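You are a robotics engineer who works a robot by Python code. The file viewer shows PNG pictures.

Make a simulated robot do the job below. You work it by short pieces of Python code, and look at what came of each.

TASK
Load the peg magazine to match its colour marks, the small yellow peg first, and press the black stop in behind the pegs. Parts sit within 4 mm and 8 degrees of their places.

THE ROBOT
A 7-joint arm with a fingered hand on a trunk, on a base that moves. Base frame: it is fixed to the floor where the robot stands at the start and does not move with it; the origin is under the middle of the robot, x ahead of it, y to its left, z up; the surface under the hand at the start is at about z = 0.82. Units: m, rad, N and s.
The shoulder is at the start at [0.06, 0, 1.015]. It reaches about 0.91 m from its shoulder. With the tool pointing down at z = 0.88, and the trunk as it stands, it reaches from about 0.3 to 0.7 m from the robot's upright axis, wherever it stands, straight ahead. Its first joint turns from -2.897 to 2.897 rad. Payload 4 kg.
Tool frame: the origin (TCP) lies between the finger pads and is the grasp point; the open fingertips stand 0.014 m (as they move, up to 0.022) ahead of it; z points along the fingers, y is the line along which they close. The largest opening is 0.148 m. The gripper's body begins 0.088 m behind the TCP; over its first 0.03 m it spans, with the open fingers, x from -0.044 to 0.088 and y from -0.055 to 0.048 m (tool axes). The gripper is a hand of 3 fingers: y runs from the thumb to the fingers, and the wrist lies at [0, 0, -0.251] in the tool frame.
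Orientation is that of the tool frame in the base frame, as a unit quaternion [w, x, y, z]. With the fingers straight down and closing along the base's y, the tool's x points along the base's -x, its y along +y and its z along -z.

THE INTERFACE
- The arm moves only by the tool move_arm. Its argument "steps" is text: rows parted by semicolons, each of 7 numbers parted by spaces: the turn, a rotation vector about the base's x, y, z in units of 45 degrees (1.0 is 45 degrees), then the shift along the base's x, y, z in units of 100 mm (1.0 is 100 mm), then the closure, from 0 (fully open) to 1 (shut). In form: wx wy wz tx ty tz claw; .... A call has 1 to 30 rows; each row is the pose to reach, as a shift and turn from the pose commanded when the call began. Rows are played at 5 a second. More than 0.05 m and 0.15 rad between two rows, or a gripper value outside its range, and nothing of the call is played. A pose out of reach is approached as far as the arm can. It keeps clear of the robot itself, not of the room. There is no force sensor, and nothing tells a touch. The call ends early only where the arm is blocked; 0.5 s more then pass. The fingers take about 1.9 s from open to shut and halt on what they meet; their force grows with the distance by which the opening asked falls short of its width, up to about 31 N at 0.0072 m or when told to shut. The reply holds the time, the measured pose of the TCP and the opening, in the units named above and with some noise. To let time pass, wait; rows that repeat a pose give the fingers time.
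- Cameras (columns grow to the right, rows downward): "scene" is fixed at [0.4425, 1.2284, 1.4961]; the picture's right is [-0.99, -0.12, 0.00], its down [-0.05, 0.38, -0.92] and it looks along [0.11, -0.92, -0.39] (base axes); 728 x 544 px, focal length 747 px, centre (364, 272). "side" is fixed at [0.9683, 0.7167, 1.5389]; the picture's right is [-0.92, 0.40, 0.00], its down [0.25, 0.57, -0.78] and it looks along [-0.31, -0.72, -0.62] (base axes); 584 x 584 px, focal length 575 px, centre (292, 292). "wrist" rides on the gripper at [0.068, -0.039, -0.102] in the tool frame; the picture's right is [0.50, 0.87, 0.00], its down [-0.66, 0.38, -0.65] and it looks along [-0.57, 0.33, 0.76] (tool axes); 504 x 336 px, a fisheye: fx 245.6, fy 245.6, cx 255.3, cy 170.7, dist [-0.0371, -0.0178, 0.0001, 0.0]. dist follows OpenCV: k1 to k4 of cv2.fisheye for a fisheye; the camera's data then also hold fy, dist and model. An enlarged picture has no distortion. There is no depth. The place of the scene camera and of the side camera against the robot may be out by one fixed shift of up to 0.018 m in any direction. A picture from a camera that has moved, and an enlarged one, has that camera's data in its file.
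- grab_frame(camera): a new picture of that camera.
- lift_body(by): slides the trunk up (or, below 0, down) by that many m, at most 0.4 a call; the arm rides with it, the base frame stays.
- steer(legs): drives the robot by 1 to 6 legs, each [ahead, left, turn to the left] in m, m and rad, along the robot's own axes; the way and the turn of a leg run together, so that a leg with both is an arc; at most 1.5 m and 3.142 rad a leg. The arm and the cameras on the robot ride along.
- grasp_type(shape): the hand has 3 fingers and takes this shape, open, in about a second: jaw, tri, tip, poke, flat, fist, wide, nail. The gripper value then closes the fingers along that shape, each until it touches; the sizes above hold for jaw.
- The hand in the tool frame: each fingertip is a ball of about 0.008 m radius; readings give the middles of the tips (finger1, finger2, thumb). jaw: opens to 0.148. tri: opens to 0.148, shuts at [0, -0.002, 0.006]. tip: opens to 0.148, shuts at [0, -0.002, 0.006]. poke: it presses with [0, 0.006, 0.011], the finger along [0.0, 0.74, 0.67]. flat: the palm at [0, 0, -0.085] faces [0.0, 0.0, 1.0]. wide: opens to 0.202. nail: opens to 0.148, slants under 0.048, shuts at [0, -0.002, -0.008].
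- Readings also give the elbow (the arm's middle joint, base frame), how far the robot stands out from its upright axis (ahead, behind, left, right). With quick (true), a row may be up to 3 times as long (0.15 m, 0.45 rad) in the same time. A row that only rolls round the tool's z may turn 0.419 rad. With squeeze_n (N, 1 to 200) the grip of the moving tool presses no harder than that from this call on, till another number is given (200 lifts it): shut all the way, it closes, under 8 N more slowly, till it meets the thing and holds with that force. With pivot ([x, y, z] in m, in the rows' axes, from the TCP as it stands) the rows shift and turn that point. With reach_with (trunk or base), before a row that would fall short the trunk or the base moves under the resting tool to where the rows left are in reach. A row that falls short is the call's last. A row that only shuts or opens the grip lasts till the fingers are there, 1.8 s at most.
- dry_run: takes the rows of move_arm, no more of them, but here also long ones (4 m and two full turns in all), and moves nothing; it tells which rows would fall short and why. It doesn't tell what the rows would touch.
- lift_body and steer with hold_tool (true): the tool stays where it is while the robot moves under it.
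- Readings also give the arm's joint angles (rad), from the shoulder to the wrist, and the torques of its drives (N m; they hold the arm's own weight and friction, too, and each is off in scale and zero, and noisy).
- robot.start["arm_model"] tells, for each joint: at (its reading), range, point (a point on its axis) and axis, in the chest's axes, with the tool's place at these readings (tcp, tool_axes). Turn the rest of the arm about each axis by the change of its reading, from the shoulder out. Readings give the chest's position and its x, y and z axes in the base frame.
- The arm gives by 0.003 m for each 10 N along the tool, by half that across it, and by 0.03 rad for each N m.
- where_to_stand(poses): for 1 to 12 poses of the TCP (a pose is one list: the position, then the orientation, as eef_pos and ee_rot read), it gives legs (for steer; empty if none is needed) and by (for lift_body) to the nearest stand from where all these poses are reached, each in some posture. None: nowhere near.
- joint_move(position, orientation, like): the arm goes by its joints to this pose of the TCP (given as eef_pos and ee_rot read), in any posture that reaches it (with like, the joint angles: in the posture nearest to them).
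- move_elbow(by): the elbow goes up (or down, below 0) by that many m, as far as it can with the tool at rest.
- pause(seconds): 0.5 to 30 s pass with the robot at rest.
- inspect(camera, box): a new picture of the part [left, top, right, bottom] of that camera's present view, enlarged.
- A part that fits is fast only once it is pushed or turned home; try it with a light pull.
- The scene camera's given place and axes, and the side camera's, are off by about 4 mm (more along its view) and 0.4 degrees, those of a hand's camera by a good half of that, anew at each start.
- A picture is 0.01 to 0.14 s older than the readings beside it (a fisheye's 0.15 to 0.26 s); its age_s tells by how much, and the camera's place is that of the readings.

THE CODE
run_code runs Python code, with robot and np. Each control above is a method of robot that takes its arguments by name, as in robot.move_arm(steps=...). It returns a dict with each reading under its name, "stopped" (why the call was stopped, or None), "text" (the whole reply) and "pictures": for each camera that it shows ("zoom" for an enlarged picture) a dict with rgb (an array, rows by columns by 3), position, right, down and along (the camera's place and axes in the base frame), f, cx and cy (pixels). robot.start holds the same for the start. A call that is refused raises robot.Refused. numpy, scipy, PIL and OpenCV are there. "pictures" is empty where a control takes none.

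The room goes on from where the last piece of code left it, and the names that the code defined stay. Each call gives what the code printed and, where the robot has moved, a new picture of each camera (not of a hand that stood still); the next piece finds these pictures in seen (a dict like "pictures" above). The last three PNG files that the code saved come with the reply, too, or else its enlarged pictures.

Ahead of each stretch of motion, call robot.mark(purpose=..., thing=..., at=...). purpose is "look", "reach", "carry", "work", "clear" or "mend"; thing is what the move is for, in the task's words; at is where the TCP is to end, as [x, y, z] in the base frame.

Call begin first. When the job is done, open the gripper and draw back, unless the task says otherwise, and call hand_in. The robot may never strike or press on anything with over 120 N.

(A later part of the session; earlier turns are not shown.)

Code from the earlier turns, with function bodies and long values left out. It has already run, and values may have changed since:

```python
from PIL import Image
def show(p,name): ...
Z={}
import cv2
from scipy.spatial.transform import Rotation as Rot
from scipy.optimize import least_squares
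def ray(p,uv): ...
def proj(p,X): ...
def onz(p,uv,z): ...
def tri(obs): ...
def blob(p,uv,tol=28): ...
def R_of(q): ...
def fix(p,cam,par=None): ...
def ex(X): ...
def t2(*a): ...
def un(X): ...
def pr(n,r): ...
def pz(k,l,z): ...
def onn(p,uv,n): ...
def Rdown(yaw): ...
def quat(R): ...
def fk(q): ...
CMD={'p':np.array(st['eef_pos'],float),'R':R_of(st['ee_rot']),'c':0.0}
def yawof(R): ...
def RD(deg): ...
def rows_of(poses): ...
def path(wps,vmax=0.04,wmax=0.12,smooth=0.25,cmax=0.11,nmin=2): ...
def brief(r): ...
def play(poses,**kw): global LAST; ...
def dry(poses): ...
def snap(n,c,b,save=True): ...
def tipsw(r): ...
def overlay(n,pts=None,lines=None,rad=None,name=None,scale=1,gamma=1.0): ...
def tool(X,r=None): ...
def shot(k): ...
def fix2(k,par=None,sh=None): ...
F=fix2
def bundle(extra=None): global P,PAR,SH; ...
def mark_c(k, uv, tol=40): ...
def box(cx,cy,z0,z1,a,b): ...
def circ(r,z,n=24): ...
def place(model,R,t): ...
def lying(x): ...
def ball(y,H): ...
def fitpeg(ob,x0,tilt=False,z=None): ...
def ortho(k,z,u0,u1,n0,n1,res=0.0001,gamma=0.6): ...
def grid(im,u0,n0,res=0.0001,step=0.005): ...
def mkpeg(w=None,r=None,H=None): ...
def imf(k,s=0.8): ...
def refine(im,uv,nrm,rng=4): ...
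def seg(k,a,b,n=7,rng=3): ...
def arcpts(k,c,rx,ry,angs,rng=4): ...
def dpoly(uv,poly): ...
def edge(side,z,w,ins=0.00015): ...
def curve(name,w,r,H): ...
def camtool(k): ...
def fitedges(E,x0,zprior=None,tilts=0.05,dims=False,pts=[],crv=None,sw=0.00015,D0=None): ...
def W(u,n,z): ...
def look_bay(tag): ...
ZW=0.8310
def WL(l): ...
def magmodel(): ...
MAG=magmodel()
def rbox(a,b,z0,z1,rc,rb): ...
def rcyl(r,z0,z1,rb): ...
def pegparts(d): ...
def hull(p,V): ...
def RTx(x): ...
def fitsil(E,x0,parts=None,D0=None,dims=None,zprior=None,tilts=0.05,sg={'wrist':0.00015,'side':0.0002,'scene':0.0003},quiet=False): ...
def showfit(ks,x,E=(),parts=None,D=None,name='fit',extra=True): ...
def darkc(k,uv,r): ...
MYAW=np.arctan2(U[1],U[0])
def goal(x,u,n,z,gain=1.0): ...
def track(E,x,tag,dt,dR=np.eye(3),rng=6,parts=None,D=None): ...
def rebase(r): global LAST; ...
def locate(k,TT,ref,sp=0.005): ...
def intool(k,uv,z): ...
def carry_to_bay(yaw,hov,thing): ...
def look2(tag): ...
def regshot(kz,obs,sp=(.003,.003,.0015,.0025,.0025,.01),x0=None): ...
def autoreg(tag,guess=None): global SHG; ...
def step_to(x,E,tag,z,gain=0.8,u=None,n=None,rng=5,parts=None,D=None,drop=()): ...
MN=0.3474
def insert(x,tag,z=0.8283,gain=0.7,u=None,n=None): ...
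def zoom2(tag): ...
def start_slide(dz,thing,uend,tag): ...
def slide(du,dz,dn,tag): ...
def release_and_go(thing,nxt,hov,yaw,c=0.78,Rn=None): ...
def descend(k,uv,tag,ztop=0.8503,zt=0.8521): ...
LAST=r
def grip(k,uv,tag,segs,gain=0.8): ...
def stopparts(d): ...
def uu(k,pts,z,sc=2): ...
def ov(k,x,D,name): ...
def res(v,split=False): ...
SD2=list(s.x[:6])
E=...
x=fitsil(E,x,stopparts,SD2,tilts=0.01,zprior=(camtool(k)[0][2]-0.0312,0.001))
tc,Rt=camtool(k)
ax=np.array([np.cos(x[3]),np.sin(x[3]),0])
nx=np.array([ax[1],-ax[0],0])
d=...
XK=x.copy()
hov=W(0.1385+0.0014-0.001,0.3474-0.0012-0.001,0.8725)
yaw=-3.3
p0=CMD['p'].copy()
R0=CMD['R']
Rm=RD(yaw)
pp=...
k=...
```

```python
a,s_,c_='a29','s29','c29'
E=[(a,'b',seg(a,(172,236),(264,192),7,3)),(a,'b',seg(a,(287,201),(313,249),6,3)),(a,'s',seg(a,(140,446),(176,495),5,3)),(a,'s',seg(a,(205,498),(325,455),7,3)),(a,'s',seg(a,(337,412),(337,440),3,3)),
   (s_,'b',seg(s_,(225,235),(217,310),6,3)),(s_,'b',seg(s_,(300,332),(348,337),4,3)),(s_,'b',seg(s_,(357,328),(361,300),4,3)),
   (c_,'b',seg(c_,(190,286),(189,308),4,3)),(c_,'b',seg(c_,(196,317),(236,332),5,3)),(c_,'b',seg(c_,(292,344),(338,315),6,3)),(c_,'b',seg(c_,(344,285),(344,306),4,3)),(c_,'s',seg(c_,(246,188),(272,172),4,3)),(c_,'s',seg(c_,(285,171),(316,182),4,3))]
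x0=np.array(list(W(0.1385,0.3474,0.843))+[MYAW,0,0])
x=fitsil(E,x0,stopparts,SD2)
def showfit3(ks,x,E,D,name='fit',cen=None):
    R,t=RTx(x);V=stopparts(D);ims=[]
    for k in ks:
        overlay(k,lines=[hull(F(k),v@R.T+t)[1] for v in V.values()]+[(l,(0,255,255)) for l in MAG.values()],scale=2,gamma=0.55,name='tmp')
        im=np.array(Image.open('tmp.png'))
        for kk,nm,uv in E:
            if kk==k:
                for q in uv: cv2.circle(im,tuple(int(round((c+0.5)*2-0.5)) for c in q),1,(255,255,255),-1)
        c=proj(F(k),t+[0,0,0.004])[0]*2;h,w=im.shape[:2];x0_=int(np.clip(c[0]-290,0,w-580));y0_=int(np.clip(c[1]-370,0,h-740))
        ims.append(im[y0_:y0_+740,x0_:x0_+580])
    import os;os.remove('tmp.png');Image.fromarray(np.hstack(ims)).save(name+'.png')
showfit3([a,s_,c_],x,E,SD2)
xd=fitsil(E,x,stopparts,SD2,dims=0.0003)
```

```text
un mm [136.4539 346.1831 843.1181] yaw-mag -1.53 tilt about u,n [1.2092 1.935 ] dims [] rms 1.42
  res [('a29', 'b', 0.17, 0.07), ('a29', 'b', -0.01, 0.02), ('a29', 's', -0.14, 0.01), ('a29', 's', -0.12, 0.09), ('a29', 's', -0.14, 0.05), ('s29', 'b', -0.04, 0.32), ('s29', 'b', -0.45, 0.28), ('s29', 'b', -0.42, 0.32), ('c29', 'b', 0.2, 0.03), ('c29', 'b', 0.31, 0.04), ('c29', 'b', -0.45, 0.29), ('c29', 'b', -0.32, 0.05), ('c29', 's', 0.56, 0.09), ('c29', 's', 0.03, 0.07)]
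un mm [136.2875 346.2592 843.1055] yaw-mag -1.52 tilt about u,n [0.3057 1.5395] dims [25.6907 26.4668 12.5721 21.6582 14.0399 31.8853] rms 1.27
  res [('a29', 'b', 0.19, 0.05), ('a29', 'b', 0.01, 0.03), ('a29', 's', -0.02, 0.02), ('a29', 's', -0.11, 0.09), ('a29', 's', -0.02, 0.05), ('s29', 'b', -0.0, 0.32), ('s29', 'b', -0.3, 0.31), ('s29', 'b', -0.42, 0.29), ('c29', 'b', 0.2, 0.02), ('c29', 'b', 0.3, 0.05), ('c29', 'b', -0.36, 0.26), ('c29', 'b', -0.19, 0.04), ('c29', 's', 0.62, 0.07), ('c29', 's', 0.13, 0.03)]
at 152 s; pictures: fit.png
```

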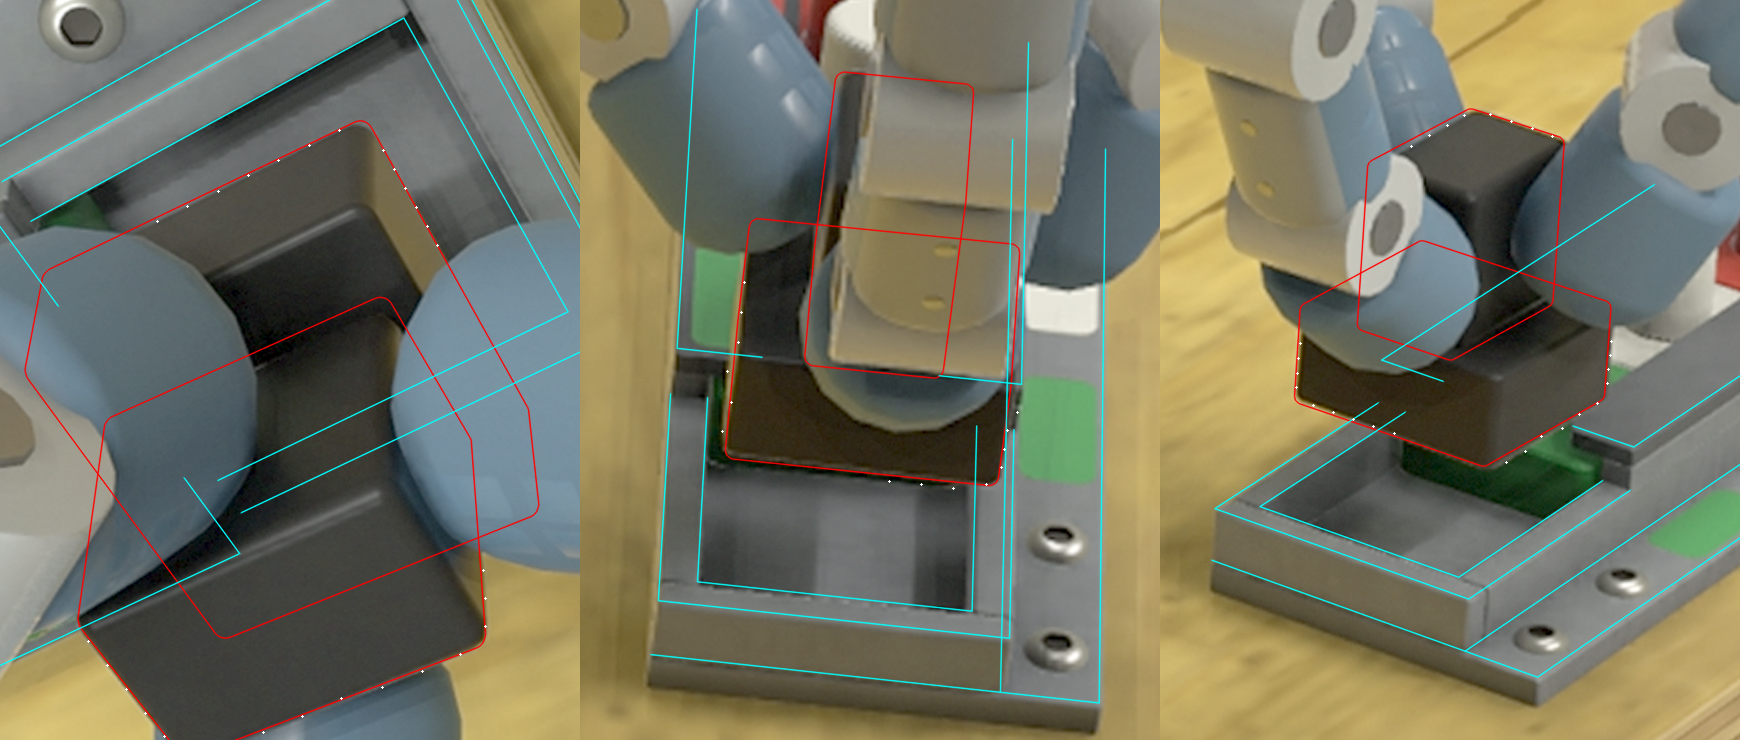

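```python
def inhand(k,x):
    p=F(k);B=np.stack([p['right'],p['down'],p['along']],1);R,t=RTx(x)
    return B.T@R,B.T@(t-p['position'])
def tox(R,t):
    f=lambda v:Rot.from_matrix(RTx(list(t)+list(v))[0]@R.T).as_rotvec()
    return np.array(list(t)+list(least_squares(f,[MYAW,0,0]).x))
def fromhand(k,Rc,tc):
    p=F(k);B=np.stack([p['right'],p['down'],p['along']],1);return tox(B@Rc,p['position']+B@tc)
Rc,tc_=inhand('k3',XK);xp=fromhand('a29',Rc,tc_);print('pred if unmoved',un(xp[:3])*1000,np.degrees(xp[3]-MYAW),np.degrees(xp[4:6]))
R,t=RTx(xp);V=stopparts(SD2)
for k,nm,uv in E:
    p=F(k);sc=p['f']/((t-p['position'])@p['along']);print(k,nm,np.round(dpoly(uv,hull(p,V[nm]@R.T+t)[0])/sc*1000,2))
xw=fitsil(E[:5],xp,stopparts,SD2,tilts=0.02,zprior=(0.843,0.0007))
xf=fitsil(E[5:],xp,stopparts,SD2,tilts=0.02)
ims=[cv2.resize((255*(np.asarray(Z[k]['rgb'])[a0:a0+h,b0:b0+w]/255.)**0.5).astype(np.uint8),None,fx=3,fy=3,interpolation=cv2.INTER_CUBIC) for k,a0,b0,h,w in [('s29',200,170,240,240),('c29',220,140,240,240)]]
Image.fromarray(np.hstack(ims)).save('z.png')
```

```text
pred if unmoved [137.3075 345.9237 843.8214] 0.28957289521848184 [0.3979 0.2917]
a29 b [0.18 0.24 0.32 0.39 0.46 0.54 0.59]
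a29 b [0.56 0.61 0.65 0.66 0.69 0.74]
a29 s [-1.29 -1.34 -1.4  -1.45 -1.47]
a29 s [ 0.17 -0.01 -0.12 -0.06 -0.45 -0.54 -0.51]
a29 s [1.33 1.42 0.53]
s29 b [ 0.15  0.26  0.11 -0.8  -0.32 -1.07]
s29 b [-0.38 -0.43 -0.46  0.18]
s29 b [ 0.55  0.52  0.55 -0.12]
c29 b [0.38 0.34 0.28 0.3 ]
c29 b [0.52 0.46 0.47 0.38 0.45]
c29 b [-0.56 -0.75 -0.4  -0.93 -0.62 -0.75]
c29 b [-0.67 -0.72 -0.63 -0.59]
c29 s [0.71 0.73 0.87 0.94]
c29 s [-0.02  0.05  0.09  0.18]
un mm [136.6089 346.1725 843.8548] yaw-mag -1.13 tilt about u,n [0.2981 1.6851] dims [] rms 0.47
  res [('a29', 'b', -0.0, 0.03), ('a29', 'b', -0.01, 0.01), ('a29', 's', -0.02, 0.01), ('a29', 's', 0.0, 0.09), ('a29', 's', -0.02, 0.05)]
un mm [136.1353 346.1959 843.1964] yaw-mag -1.48 tilt about u,n [-1.4914 -0.0298] dims [] rms 1.06
  res [('s29', 'b', -0.11, 0.31), ('s29', 'b', -0.07, 0.39), ('s29', 'b', -0.14, 0.22), ('c29', 'b', -0.06, 0.03), ('c29', 'b', 0.22, 0.14), ('c29', 'b', -0.09, 0.17), ('c29', 'b', -0.06, 0.03), ('c29', 's', -0.08, 0.03), ('c29', 's', 0.04, 0.07)]
at 152 s; pictures: z.png
```

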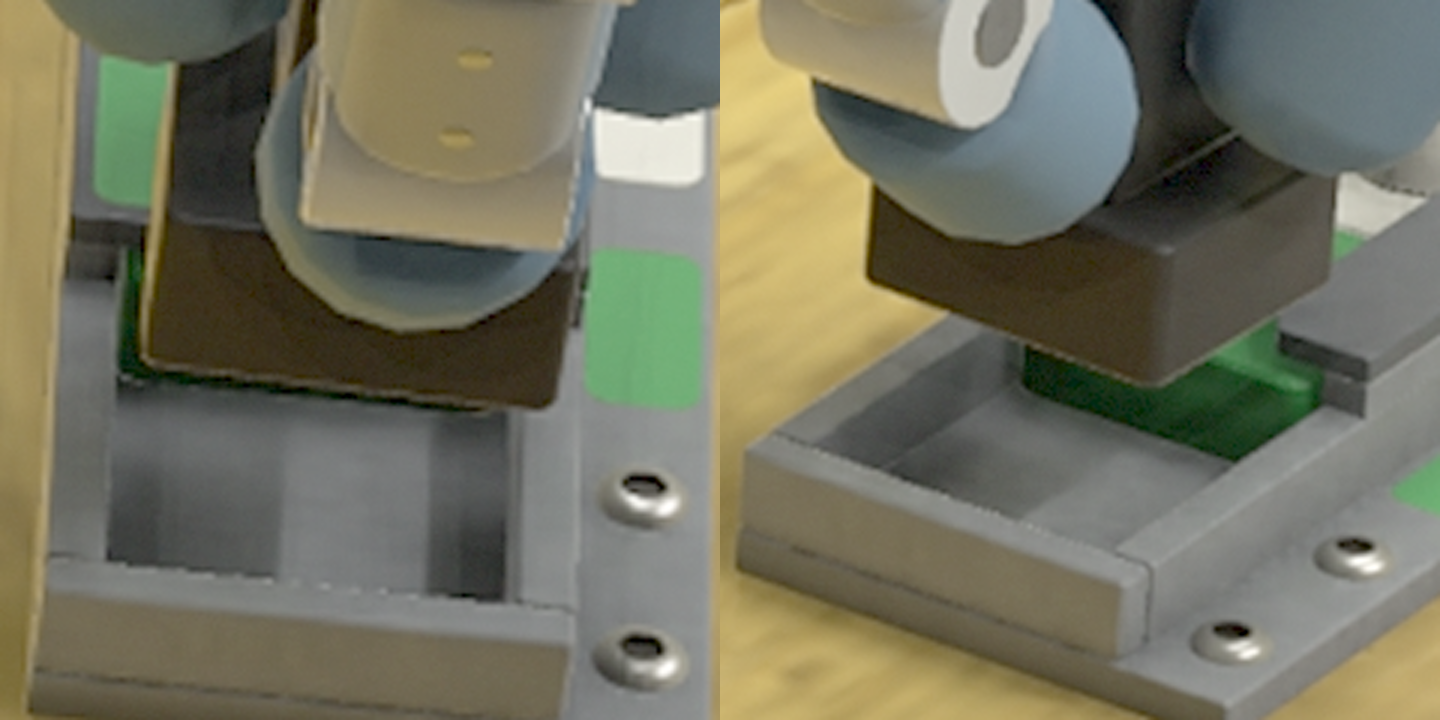

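```python
def c3(pts,o): return (np.array(pts,float)+0.5)/3-0.5+np.array(o)
Es=[('s29','b',c3([(167,65),(159,135),(152,205),(146,280),(141,345)],(170,200))),('s29','b',c3([(165,369),(300,383),(420,396),(535,408)],(170,200))),('s29','b',c3([(558,388),(562,355),(566,320),(575,260)],(170,200)))]
E=E[:5]+Es+E[8:]
x=fitsil(E,x,stopparts,SD2,sg={'wrist':0.00012,'side':0.0002,'scene':0.0003})
def look3(tag):
    look2(tag);snap('c'+tag,'scene',[455,290,525,355],save=False)
def zoom3(tag,dy=0):
    ims=[cv2.resize((255*(np.asarray(Z[k]['rgb'])[a0:a0+240,b0:b0+w]/255.)**0.5).astype(np.uint8),None,fx=3,fy=3,interpolation=cv2.INTER_CUBIC) for k,a0,b0,w in [('s'+tag,200+dy,170,220),('c'+tag,220+dy,140,220),('a'+tag,100,130,220)]]
    Image.fromarray(np.hstack(ims)).save('z.png')
R0=CMD['R'].copy();pg,Rg=goal(x,0.1377,MN,0.8335,0.9);print('move mm',(un(pg)-un(CMD['p']))*1000,np.degrees(Rot.from_matrix(Rg@R0.T).as_rotvec()))
mid=pg.copy();mid[2]=pg[2]+0.45*(CMD['p'][2]-pg[2])
pp=path([(mid,Rg,1),(pg,Rg,1)],vmax=0.004,wmax=0.025,smooth=0.15);pp+=[pp[-1]]
play(pp);look3('30');autoreg('30');zoom3('30');dR=Rg@R0.T
```

```text
un mm [136.5109 346.3327 843.2219] yaw-mag -0.96 tilt about u,n [0.8787 2.095 ] dims [] rms 1.14
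  res [('a29', 'b', 0.04, 0.03), ('a29', 'b', -0.04, 0.01), ('a29', 's', -0.06, 0.03), ('a29', 's', -0.05, 0.09), ('a29', 's', -0.15, 0.04), ('s29', 'b', -0.26, 0.02), ('s29', 'b', 0.13, 0.03), ('s29', 'b', -0.14, 0.04), ('c29', 'b', 0.3, 0.02), ('c29', 'b', 0.21, 0.04), ('c29', 'b', -0.57, 0.26), ('c29', 'b', -0.49, 0.04), ('c29', 's', 0.66, 0.07), ('c29', 's', 0.1, 0.07)]
move mm [ 2.1268  0.6125 -9.8348] [-2.0138  0.3542  0.8676]
t 153.4 stopped None pos [ 0.3664 -0.0721  0.8622] un [0.1404 0.346  0.8622] err mm [-0.1694 -0.6737 -0.4652] yaw -2.35 z [-0.0021 -0.0353 -0.9994] w 0.0139
 tips [[0.0121, 0.0075, 0.0048], [-0.0138, 0.008, 0.0065], [-0.0004, -0.0129, 0.0062]] 
 q [0.745, 0.937, -0.688, 1.709, 0.829, 0.773, -2.372] tau [-0.6, -16.66, -3.05, -3.64, 0.01, 0.0, 0.05] chest [0.4306, 0.4456, 1.1447] robot [0.431, 0.4444, -0.574]
shot corr [ 0.0927 -0.8137  0.1199  0.0256 -0.0287 -2.4758] res [-0.2 -0.2  0.1  0.3]
9 [ 0.8 -0.8] 0.98; 8 [1.9 1. ] 0.82; 5 [1.6 0. ] 0.74; shot corr [ -0.1136  -0.7035   0.9035   0.0712  -0.0404 -10.6026] res [ 0.4 -0.5 -0.1 -0.4  0.3  1.9 -0.5 -1.2]
at 153 s; pictures: scene, wrist, side, a30.png, s30.png, z.png
```

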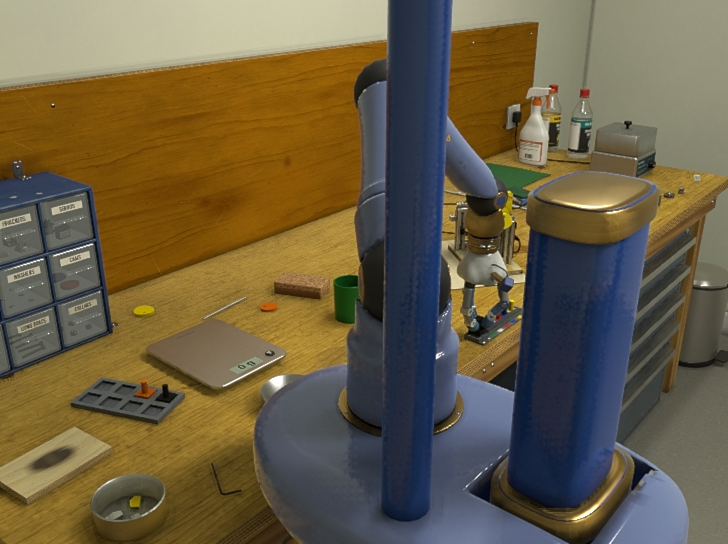

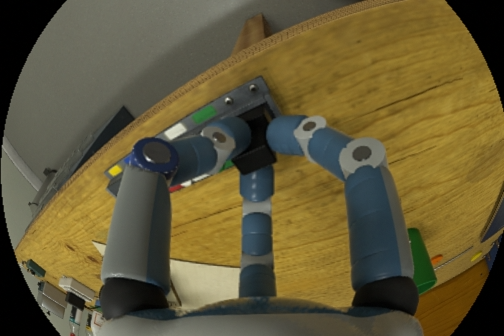

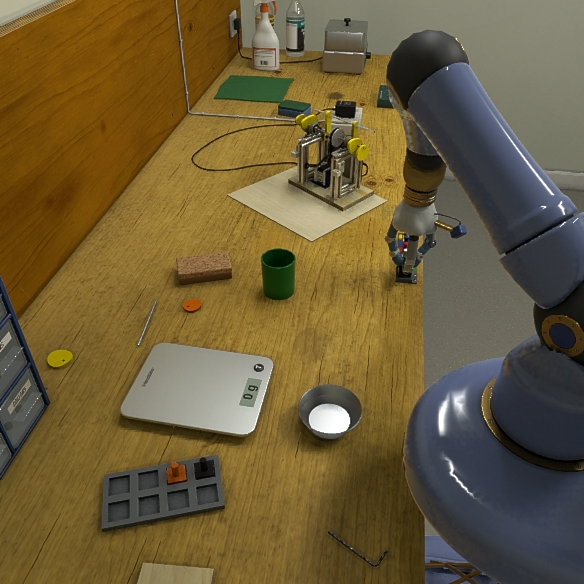

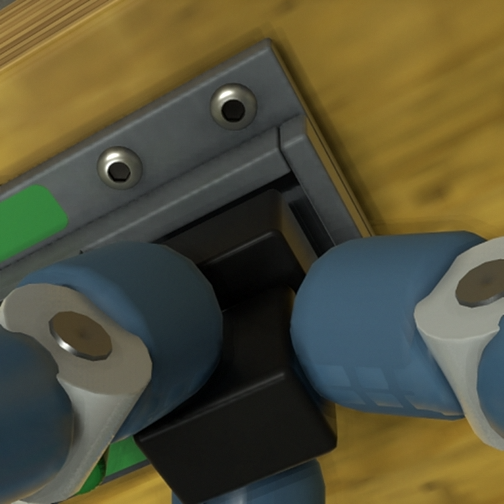

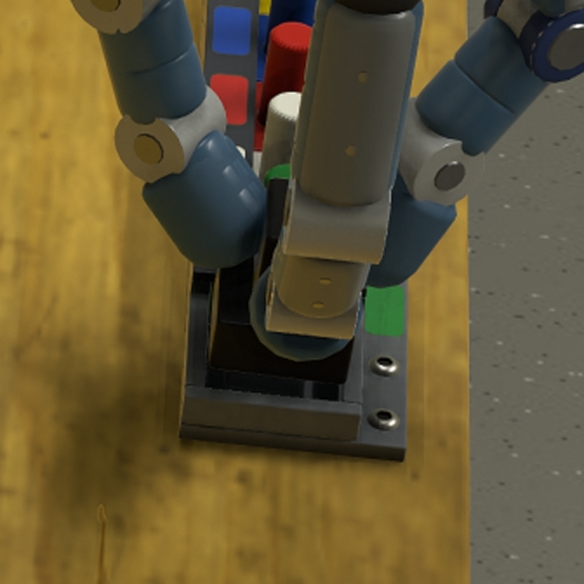

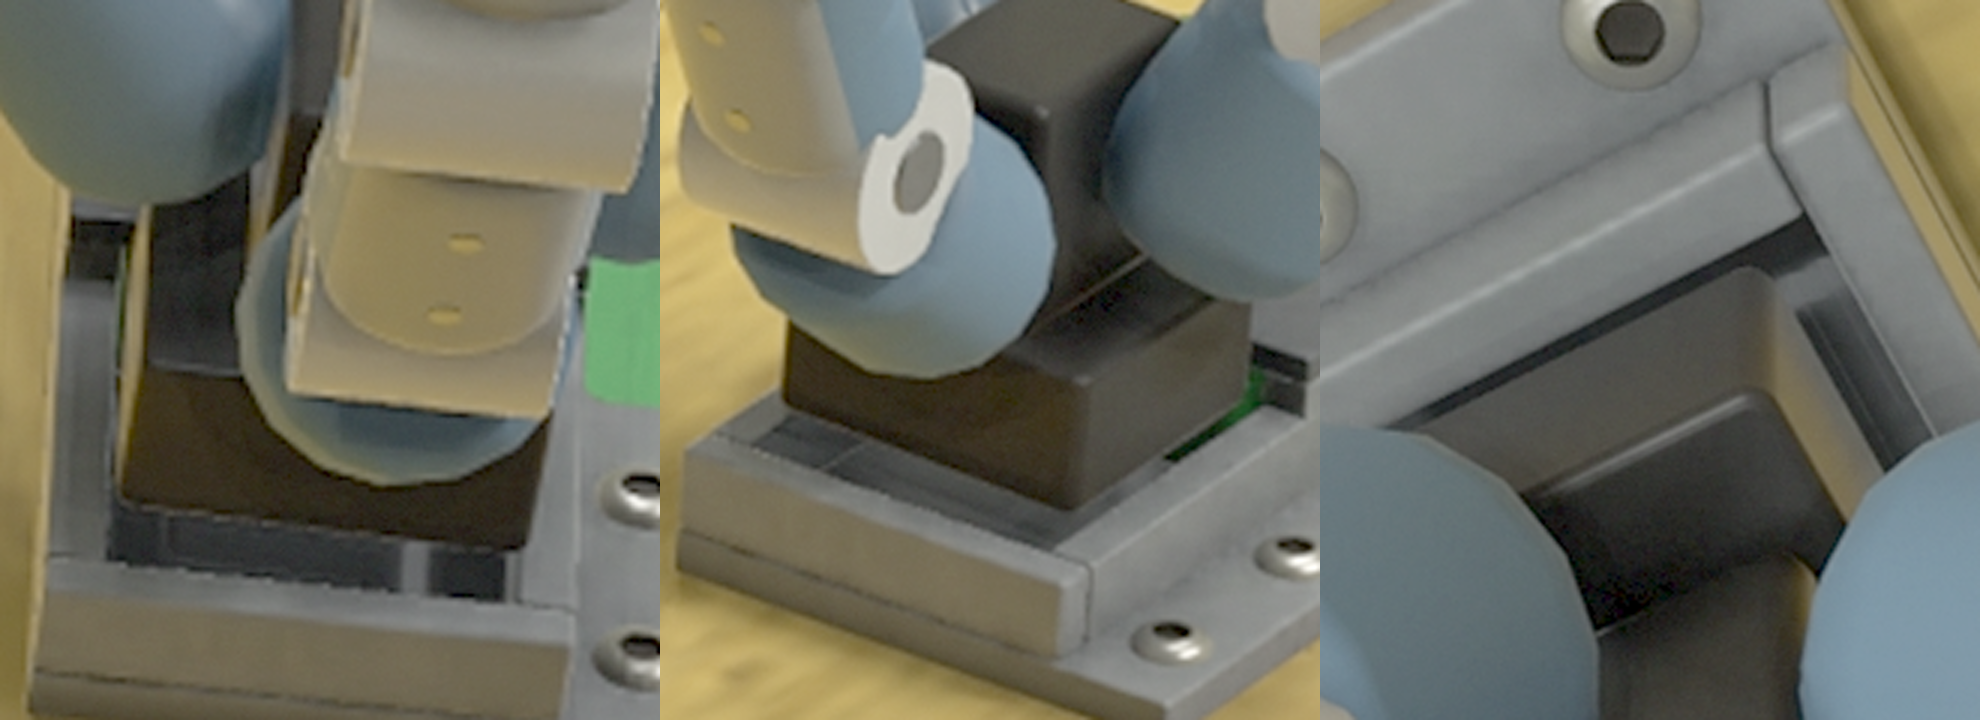

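```python
a,s_,c_='a30','s30','c30'
def cr(pts,which,dy=0):
    o={'s':(170,200+dy),'c':(140-220,220+dy),'a':(130-440,100)}[which];return c3(pts,o)
def sg3(k,p,q,n=5,rng=2,dy=0):
    A=cr([p,q],k[0],dy);return seg(k,A[0],A[1],n,rng)
E=[(a,'b',seg(a,(172,236),(264,192),7,2)),(a,'b',seg(a,(287,201),(313,249),6,2)),(a,'s',seg(a,(140,446),(176,495),5,3)),(a,'s',seg(a,(205,498),(325,455),7,3)),(a,'s',seg(a,(337,412),(337,440),3,3)),
   (s_,'b',cr([(134,225),(128,300),(121,400),(116,485)],'s')),(s_,'b',cr([(150,508),(300,524),(400,536),(505,549)],'s')),(s_,'b',cr([(531,528),(538,490),(545,440)],'s')),
   (c_,'b',sg3(c_,(784,330),(782,392),4)),(c_,'b',sg3(c_,(800,412),(1050,506),7)),(c_,'b',sg3(c_,(1095,500),(1235,405),6)),(c_,'b',sg3(c_,(1250,312),(1248,380),4)),(c_,'s',sg3(c_,(935,42),(990,5),4))]
xx=np.array(list(W(0.1377,MN,0.8335))+[MYAW,0,0])
x=fitsil(E,xx,stopparts,SD2,sg={'wrist':0.00012,'side':0.0002,'scene':0.0003})
xw=fitsil(E[:5],xx,stopparts,SD2,tilts=0.02,zprior=(0.8335,0.0007))
xf=fitsil(E[5:],xx,stopparts,SD2,tilts=0.02)
showfit3([a,s_,c_],x,E,SD2)
# wall edge and stop edge in the wrist picture
wl=sg3(a,(1420,408),(1790,219),9,2);print('wall top edge un',np.round([un(onz(F(a),q,ZW))[:2]*1000 for q in wl],2))
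print('stop edge un',np.round([un(onz(F(a),q,x[2]+0.0004))[:2]*1000 for q in E[0][2]],2))
wl=sg3(a,(1812,232),(1925,425),5,2);print('end wall un',np.round([un(onz(F(a),q,ZW))[:2]*1000 for q in wl],2))
print('stop rear un',np.round([un(onz(F(a),q,x[2]+0.0004))[:2]*1000 for q in E[1][2]],2))
```

```text
un mm [138.3627 346.7272 833.4734] yaw-mag -0.46 tilt about u,n [-0.2855  0.4865] dims [] rms 1.26
  res [('a30', 'b', 0.0, 0.01), ('a30', 'b', -0.07, 0.02), ('a30', 's', -0.08, 0.08), ('a30', 's', -0.06, 0.08), ('a30', 's', -0.14, 0.04), ('s30', 'b', -0.46, 0.12), ('s30', 'b', 0.14, 0.04), ('s30', 'b', -0.05, 0.04), ('c30', 'b', 0.34, 0.03), ('c30', 'b', 0.14, 0.13), ('c30', 'b', -0.5, 0.13), ('c30', 'b', -0.58, 0.1), ('c30', 's', 0.71, 0.1)]
un mm [138.5393 346.5027 834.0922] yaw-mag -0.47 tilt about u,n [-0.7039  0.254 ] dims [] rms 0.39
  res [('a30', 'b', 0.0, 0.01), ('a30', 'b', -0.01, 0.01), ('a30', 's', -0.02, 0.08), ('a30', 's', 0.01, 0.07), ('a30', 's', -0.02, 0.04)]
un mm [137.1643 346.989  832.7168] yaw-mag 0.44 tilt about u,n [-1.221   0.9591] dims [] rms 0.65
  res [('s30', 'b', -0.15, 0.13), ('s30', 'b', -0.04, 0.05), ('s30', 'b', -0.17, 0.09), ('c30', 'b', -0.2, 0.02), ('c30', 'b', 0.08, 0.09), ('c30', 'b', -0.01, 0.15), ('c30', 'b', -0.19, 0.14), ('c30', 's', 0.05, 0.09)]
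wall top edge un [[133.2  333.95]
 [135.7  333.98]
 [138.18 334.  ]
 [140.62 334.01]
 [143.04 334.01]
 [145.43 334.05]
 [147.8  334.07]
 [150.14 334.1 ]
 [152.45 334.08]]
stop edge un [[135.25 333.53]
 [137.65 333.56]
 [140.02 333.56]
 [142.36 333.63]
 [144.69 333.64]
 [146.98 333.66]
 [149.26 333.67]]
end wall un [[153.23 335.05]
 [153.22 337.72]
 [153.21 340.45]
 [153.19 343.23]
 [153.16 346.09]]
stop rear un [[151.11 336.36]
 [151.12 337.92]
 [151.08 339.51]
 [151.07 341.11]
 [151.04 342.74]
 [151.01 344.39]]
at 153 s; pictures: fit.png
```

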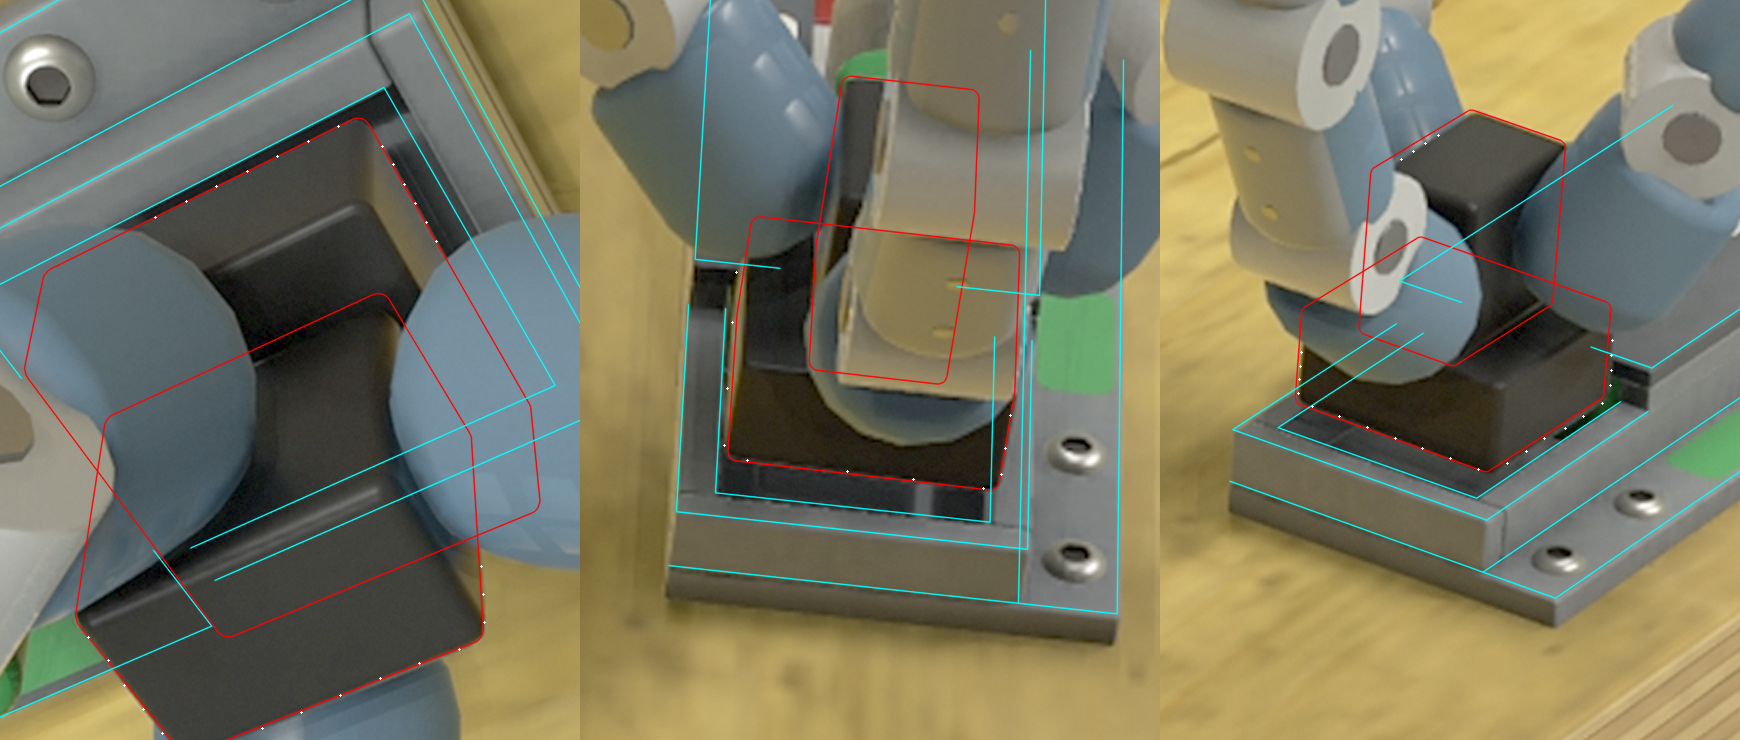

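```python
tau0=np.array(LAST['joint torques'])
p0=CMD['p'].copy();R0=CMD['R'].copy();Rg=Rot.from_rotvec([0,0,np.radians(0.2)]).as_matrix()@R0
d=W(-0.0002,0.0005,0)
pp=[(p0+d*f-[0,0,h],Rg,1) for f,h in [(1,0.0003),(1,0.001),(1,0.002),(1,0.0032),(1,0.0045),(1,0.0045)]]
play(pp);look3('31');zoom3('31');print(np.array(LAST['joint torques'])-tau0)
```

```text
t 154.8 stopped None pos [ 0.3683 -0.0723  0.8582] un [0.1412 0.3477 0.8582] err mm [ 1.4218 -0.4325  0.0348] yaw -2.35 z [-0.0035 -0.0339 -0.9994] w 0.0142
 tips [[0.0127, 0.007, 0.0044], [-0.0144, 0.0081, 0.0043], [-0.0004, -0.0129, 0.0062]] 
 q [0.747, 0.946, -0.679, 1.705, 0.834, 0.764, -2.37] tau [-1.44, -16.41, -2.29, -3.85, 0.14, 0.28, 0.06] chest [0.4305, 0.4457, 1.1447] robot [0.431, 0.4444, -0.574]
[-0.84  0.25  0.76 -0.21  0.13  0.28  0.01]
at 155 s; pictures: scene, wrist, side, a31.png, s31.png, z.png
```

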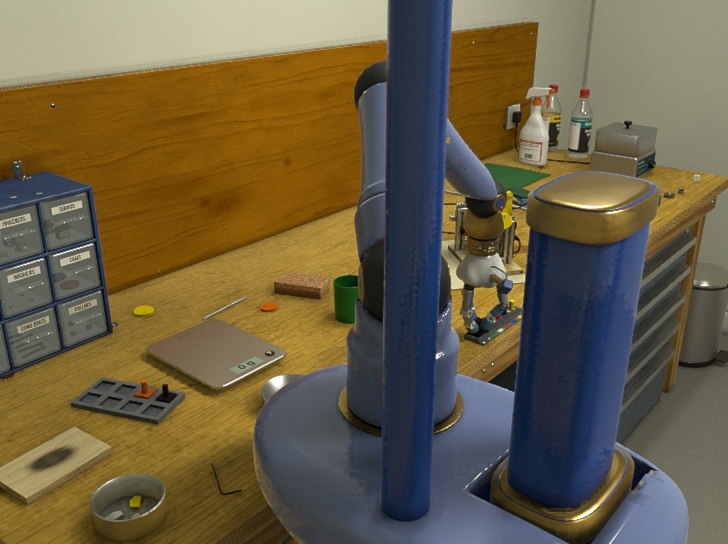

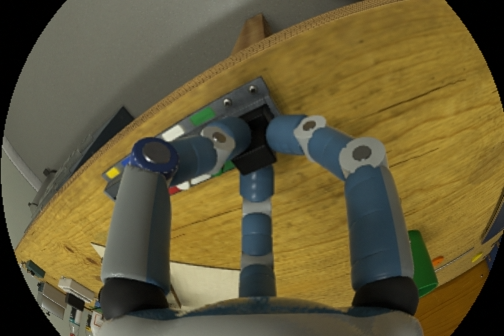

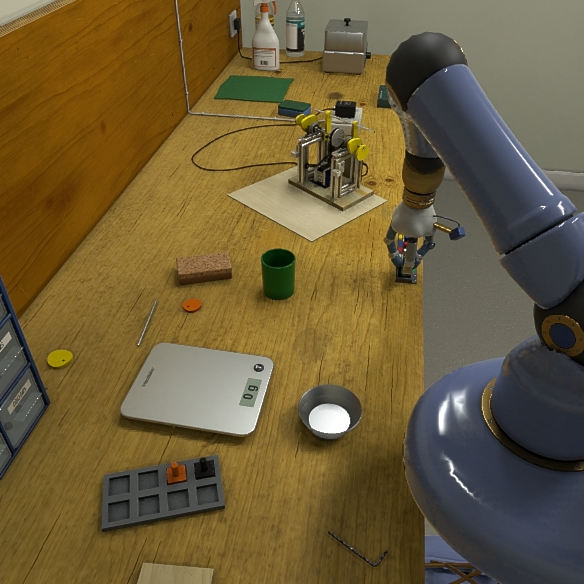

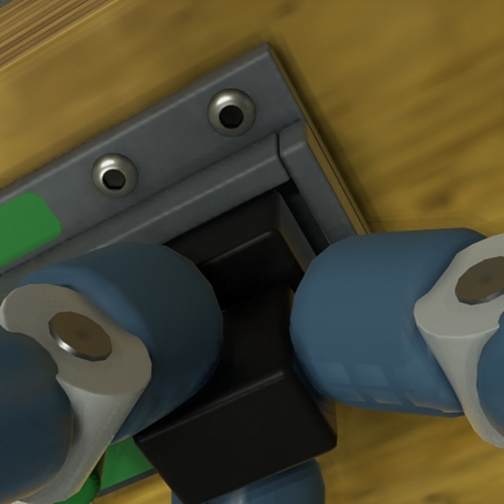

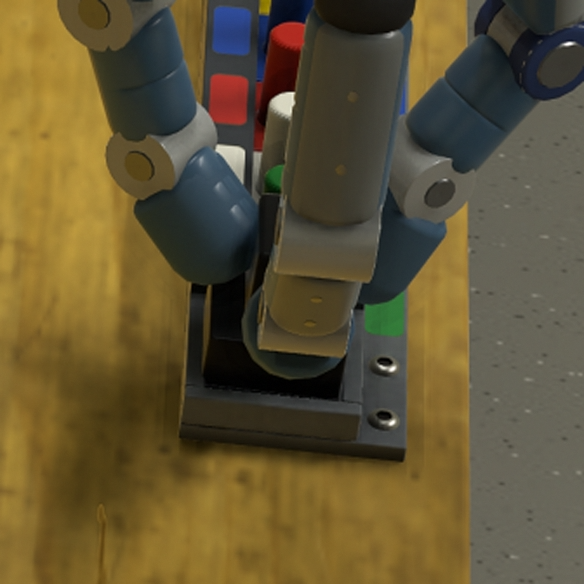

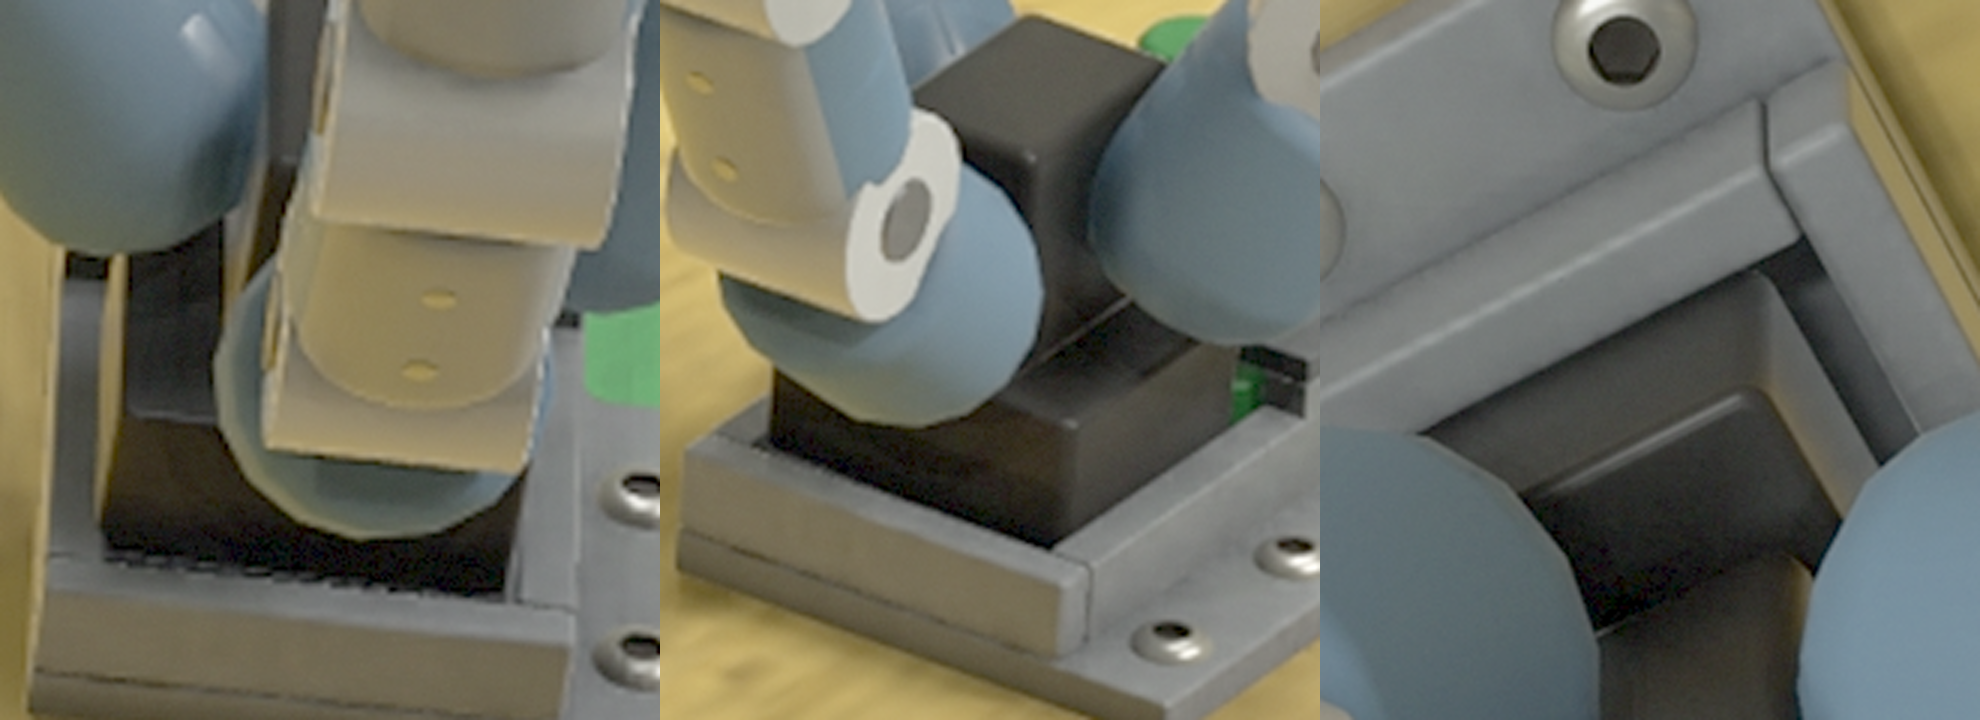

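```python
autoreg('31')
a,s_,c_='a31','s31','c31'
Ew=[(a,'b',seg(a,(172,238),(264,194),7,2)),(a,'b',seg(a,(287,202),(313,250),6,2)),(a,'s',seg(a,(140,446),(176,495),5,3)),(a,'s',seg(a,(205,498),(325,455),7,3)),(a,'s',seg(a,(337,412),(337,440),3,3))]
for e0,e1 in zip(E[:5],Ew):
    d=e0[2][-1]-e0[2][0];d/=np.linalg.norm(d);nr=np.array([-d[1],d[0]]);print(np.round((e1[2]-e0[2])@nr,1))
Rc,tc_=inhand('a30',x);xp=fromhand('a31',Rc,tc_);print('pred if unmoved',un(xp[:3])*1000,np.degrees(xp[3]-MYAW),np.degrees(xp[4:6]))
Ef=[(s_,'b',cr([(112,262),(106,330),(99,420),(95,510)],'s')),(s_,'b',cr([(509,570),(514,530),(521,490)],'s')),
   (c_,'b',sg3(c_,(773,375),(770,432),4)),(c_,'b',sg3(c_,(1236,352),(1232,412),4)),(c_,'s',sg3(c_,(925,84),(1015,20),5)),(c_,'s',sg3(c_,(1045,19),(1135,50),5))]
x31=fitsil(Ew[1:]+Ef,xp,stopparts,SD2,sg={'wrist':0.00012,'side':0.0002,'scene':0.0003})
showfit3([a,s_,c_],x31,Ew+Ef,SD2)
```

```text
shot corr [-0.3982 -0.4288 -0.1541  0.0491 -0.0414 -2.4549] res [-0.  -0.3  0.   0.3]
9 [ 0.7 -0.7] 1.0; 8 [2.6 0.6] 0.85; 5 [ 1.3 -0.3] 0.74; shot corr [ -0.6573  -0.0701   1.1089  -0.1382   0.1538 -10.9091] res [ 0.5 -0.6 -0.5 -0.2  1.   1.5 -1.  -0.9]
[0.6 0.3 0.5 0.2 0.3 0.3 0.6]
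[0.9 1.  0.9 0.9 0.7 0.7]
[ 0.4  1.5 -0.6  0.3  0.2]
[ 0.5  0.3  0.2  0.1 -0.2 -0.3 -0.5]
[-0.2 -0.1  0.2]
pred if unmoved [137.8677 347.7782 829.1998] -0.6118406183785664 [-0.3157  0.368 ]
un mm [137.8657 347.8776 829.1121] yaw-mag 0.24 tilt about u,n [-0.2771  0.5176] dims [] rms 1.07
  res [('a31', 'b', -0.04, 0.05), ('a31', 's', -0.1, 0.09), ('a31', 's', -0.02, 0.08), ('a31', 's', -0.14, 0.06), ('s31', 'b', -0.29, 0.1), ('s31', 'b', -0.1, 0.06), ('c31', 'b', 0.2, 0.03), ('c31', 'b', -0.48, 0.11), ('c31', 's', 0.5, 0.13), ('c31', 's', 0.04, 0.08)]
at 155 s; pictures: fit.png
```

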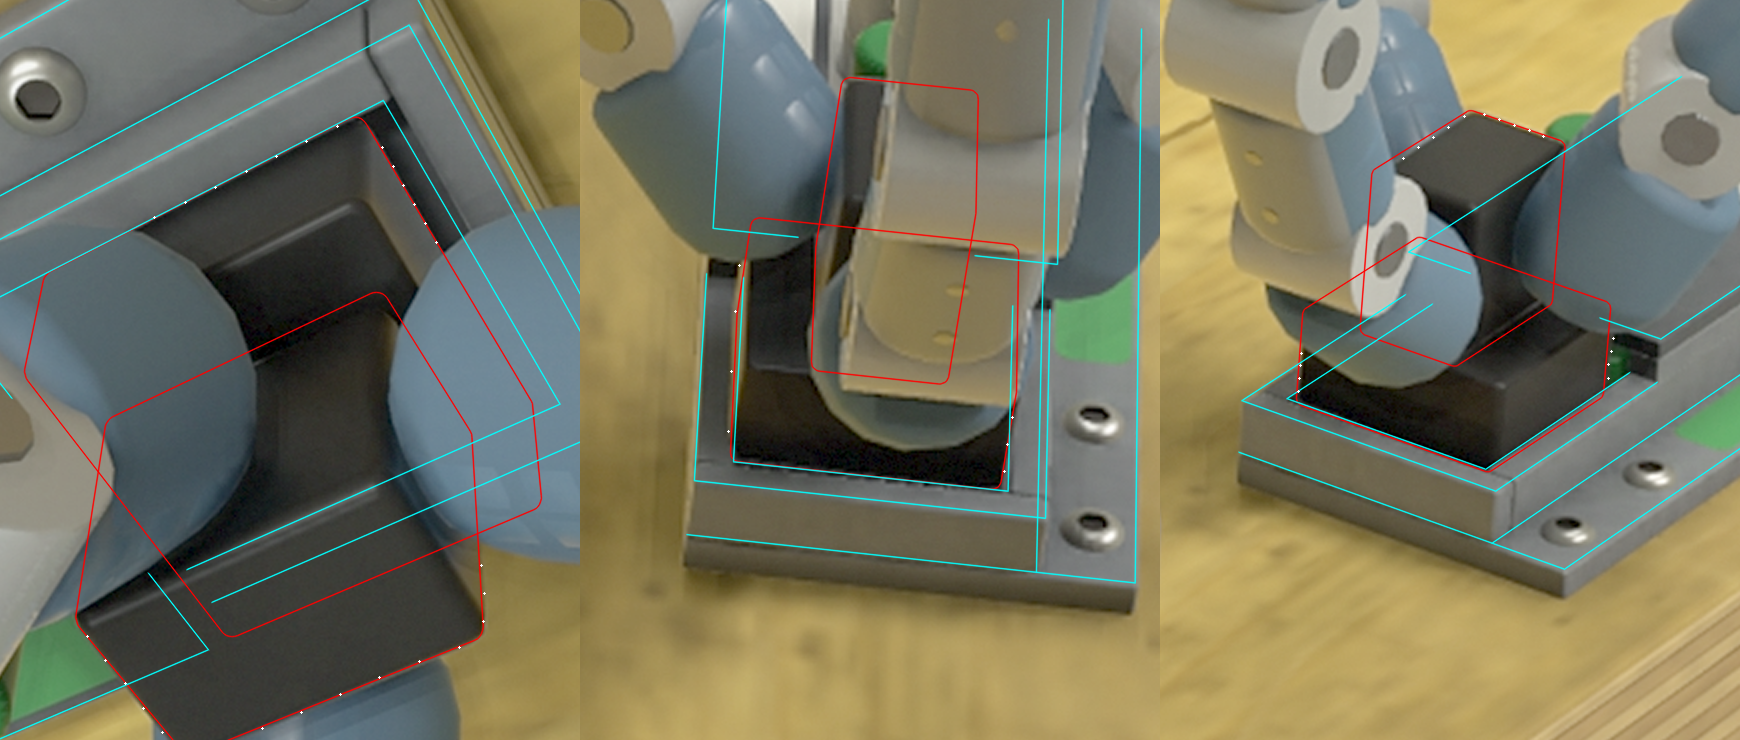

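```python
p0=CMD['p'].copy();R0=CMD['R'].copy()
pp=[(p0+W(0,dn,-h),R0,1) for dn,h in [(-0.0005,0),(-0.0010,0),(-0.0010,0.0004),(-0.0009,0.001),(-0.0009,0.0018),(-0.0009,0.0018)]]
play(pp);look3('32');zoom3('32');print(np.array(LAST['joint torques'])-tau0)
```

```text
t 156.0 stopped None pos [ 0.3658 -0.0716  0.858 ] un [0.1405 0.3453 0.858 ] err mm [-0.3252 -0.2255  1.6348] yaw -2.35 z [-0.0021 -0.0353 -0.9994] w 0.0143
 tips [[0.0127, 0.007, 0.0044], [-0.0144, 0.0081, 0.0043], [-0.0004, -0.0129, 0.0062]] 
 q [0.752, 0.948, -0.677, 1.703, 0.834, 0.764, -2.374] tau [-0.59, -16.67, -2.66, -3.83, 0.12, 0.08, 0.0] chest [0.4305, 0.4457, 1.1447] robot [0.431, 0.4444, -0.574]
[ 0.01 -0.01  0.39 -0.19  0.11  0.08 -0.05]
at 156 s; pictures: scene, wrist, side, a32.png, s32.png, z.png
```

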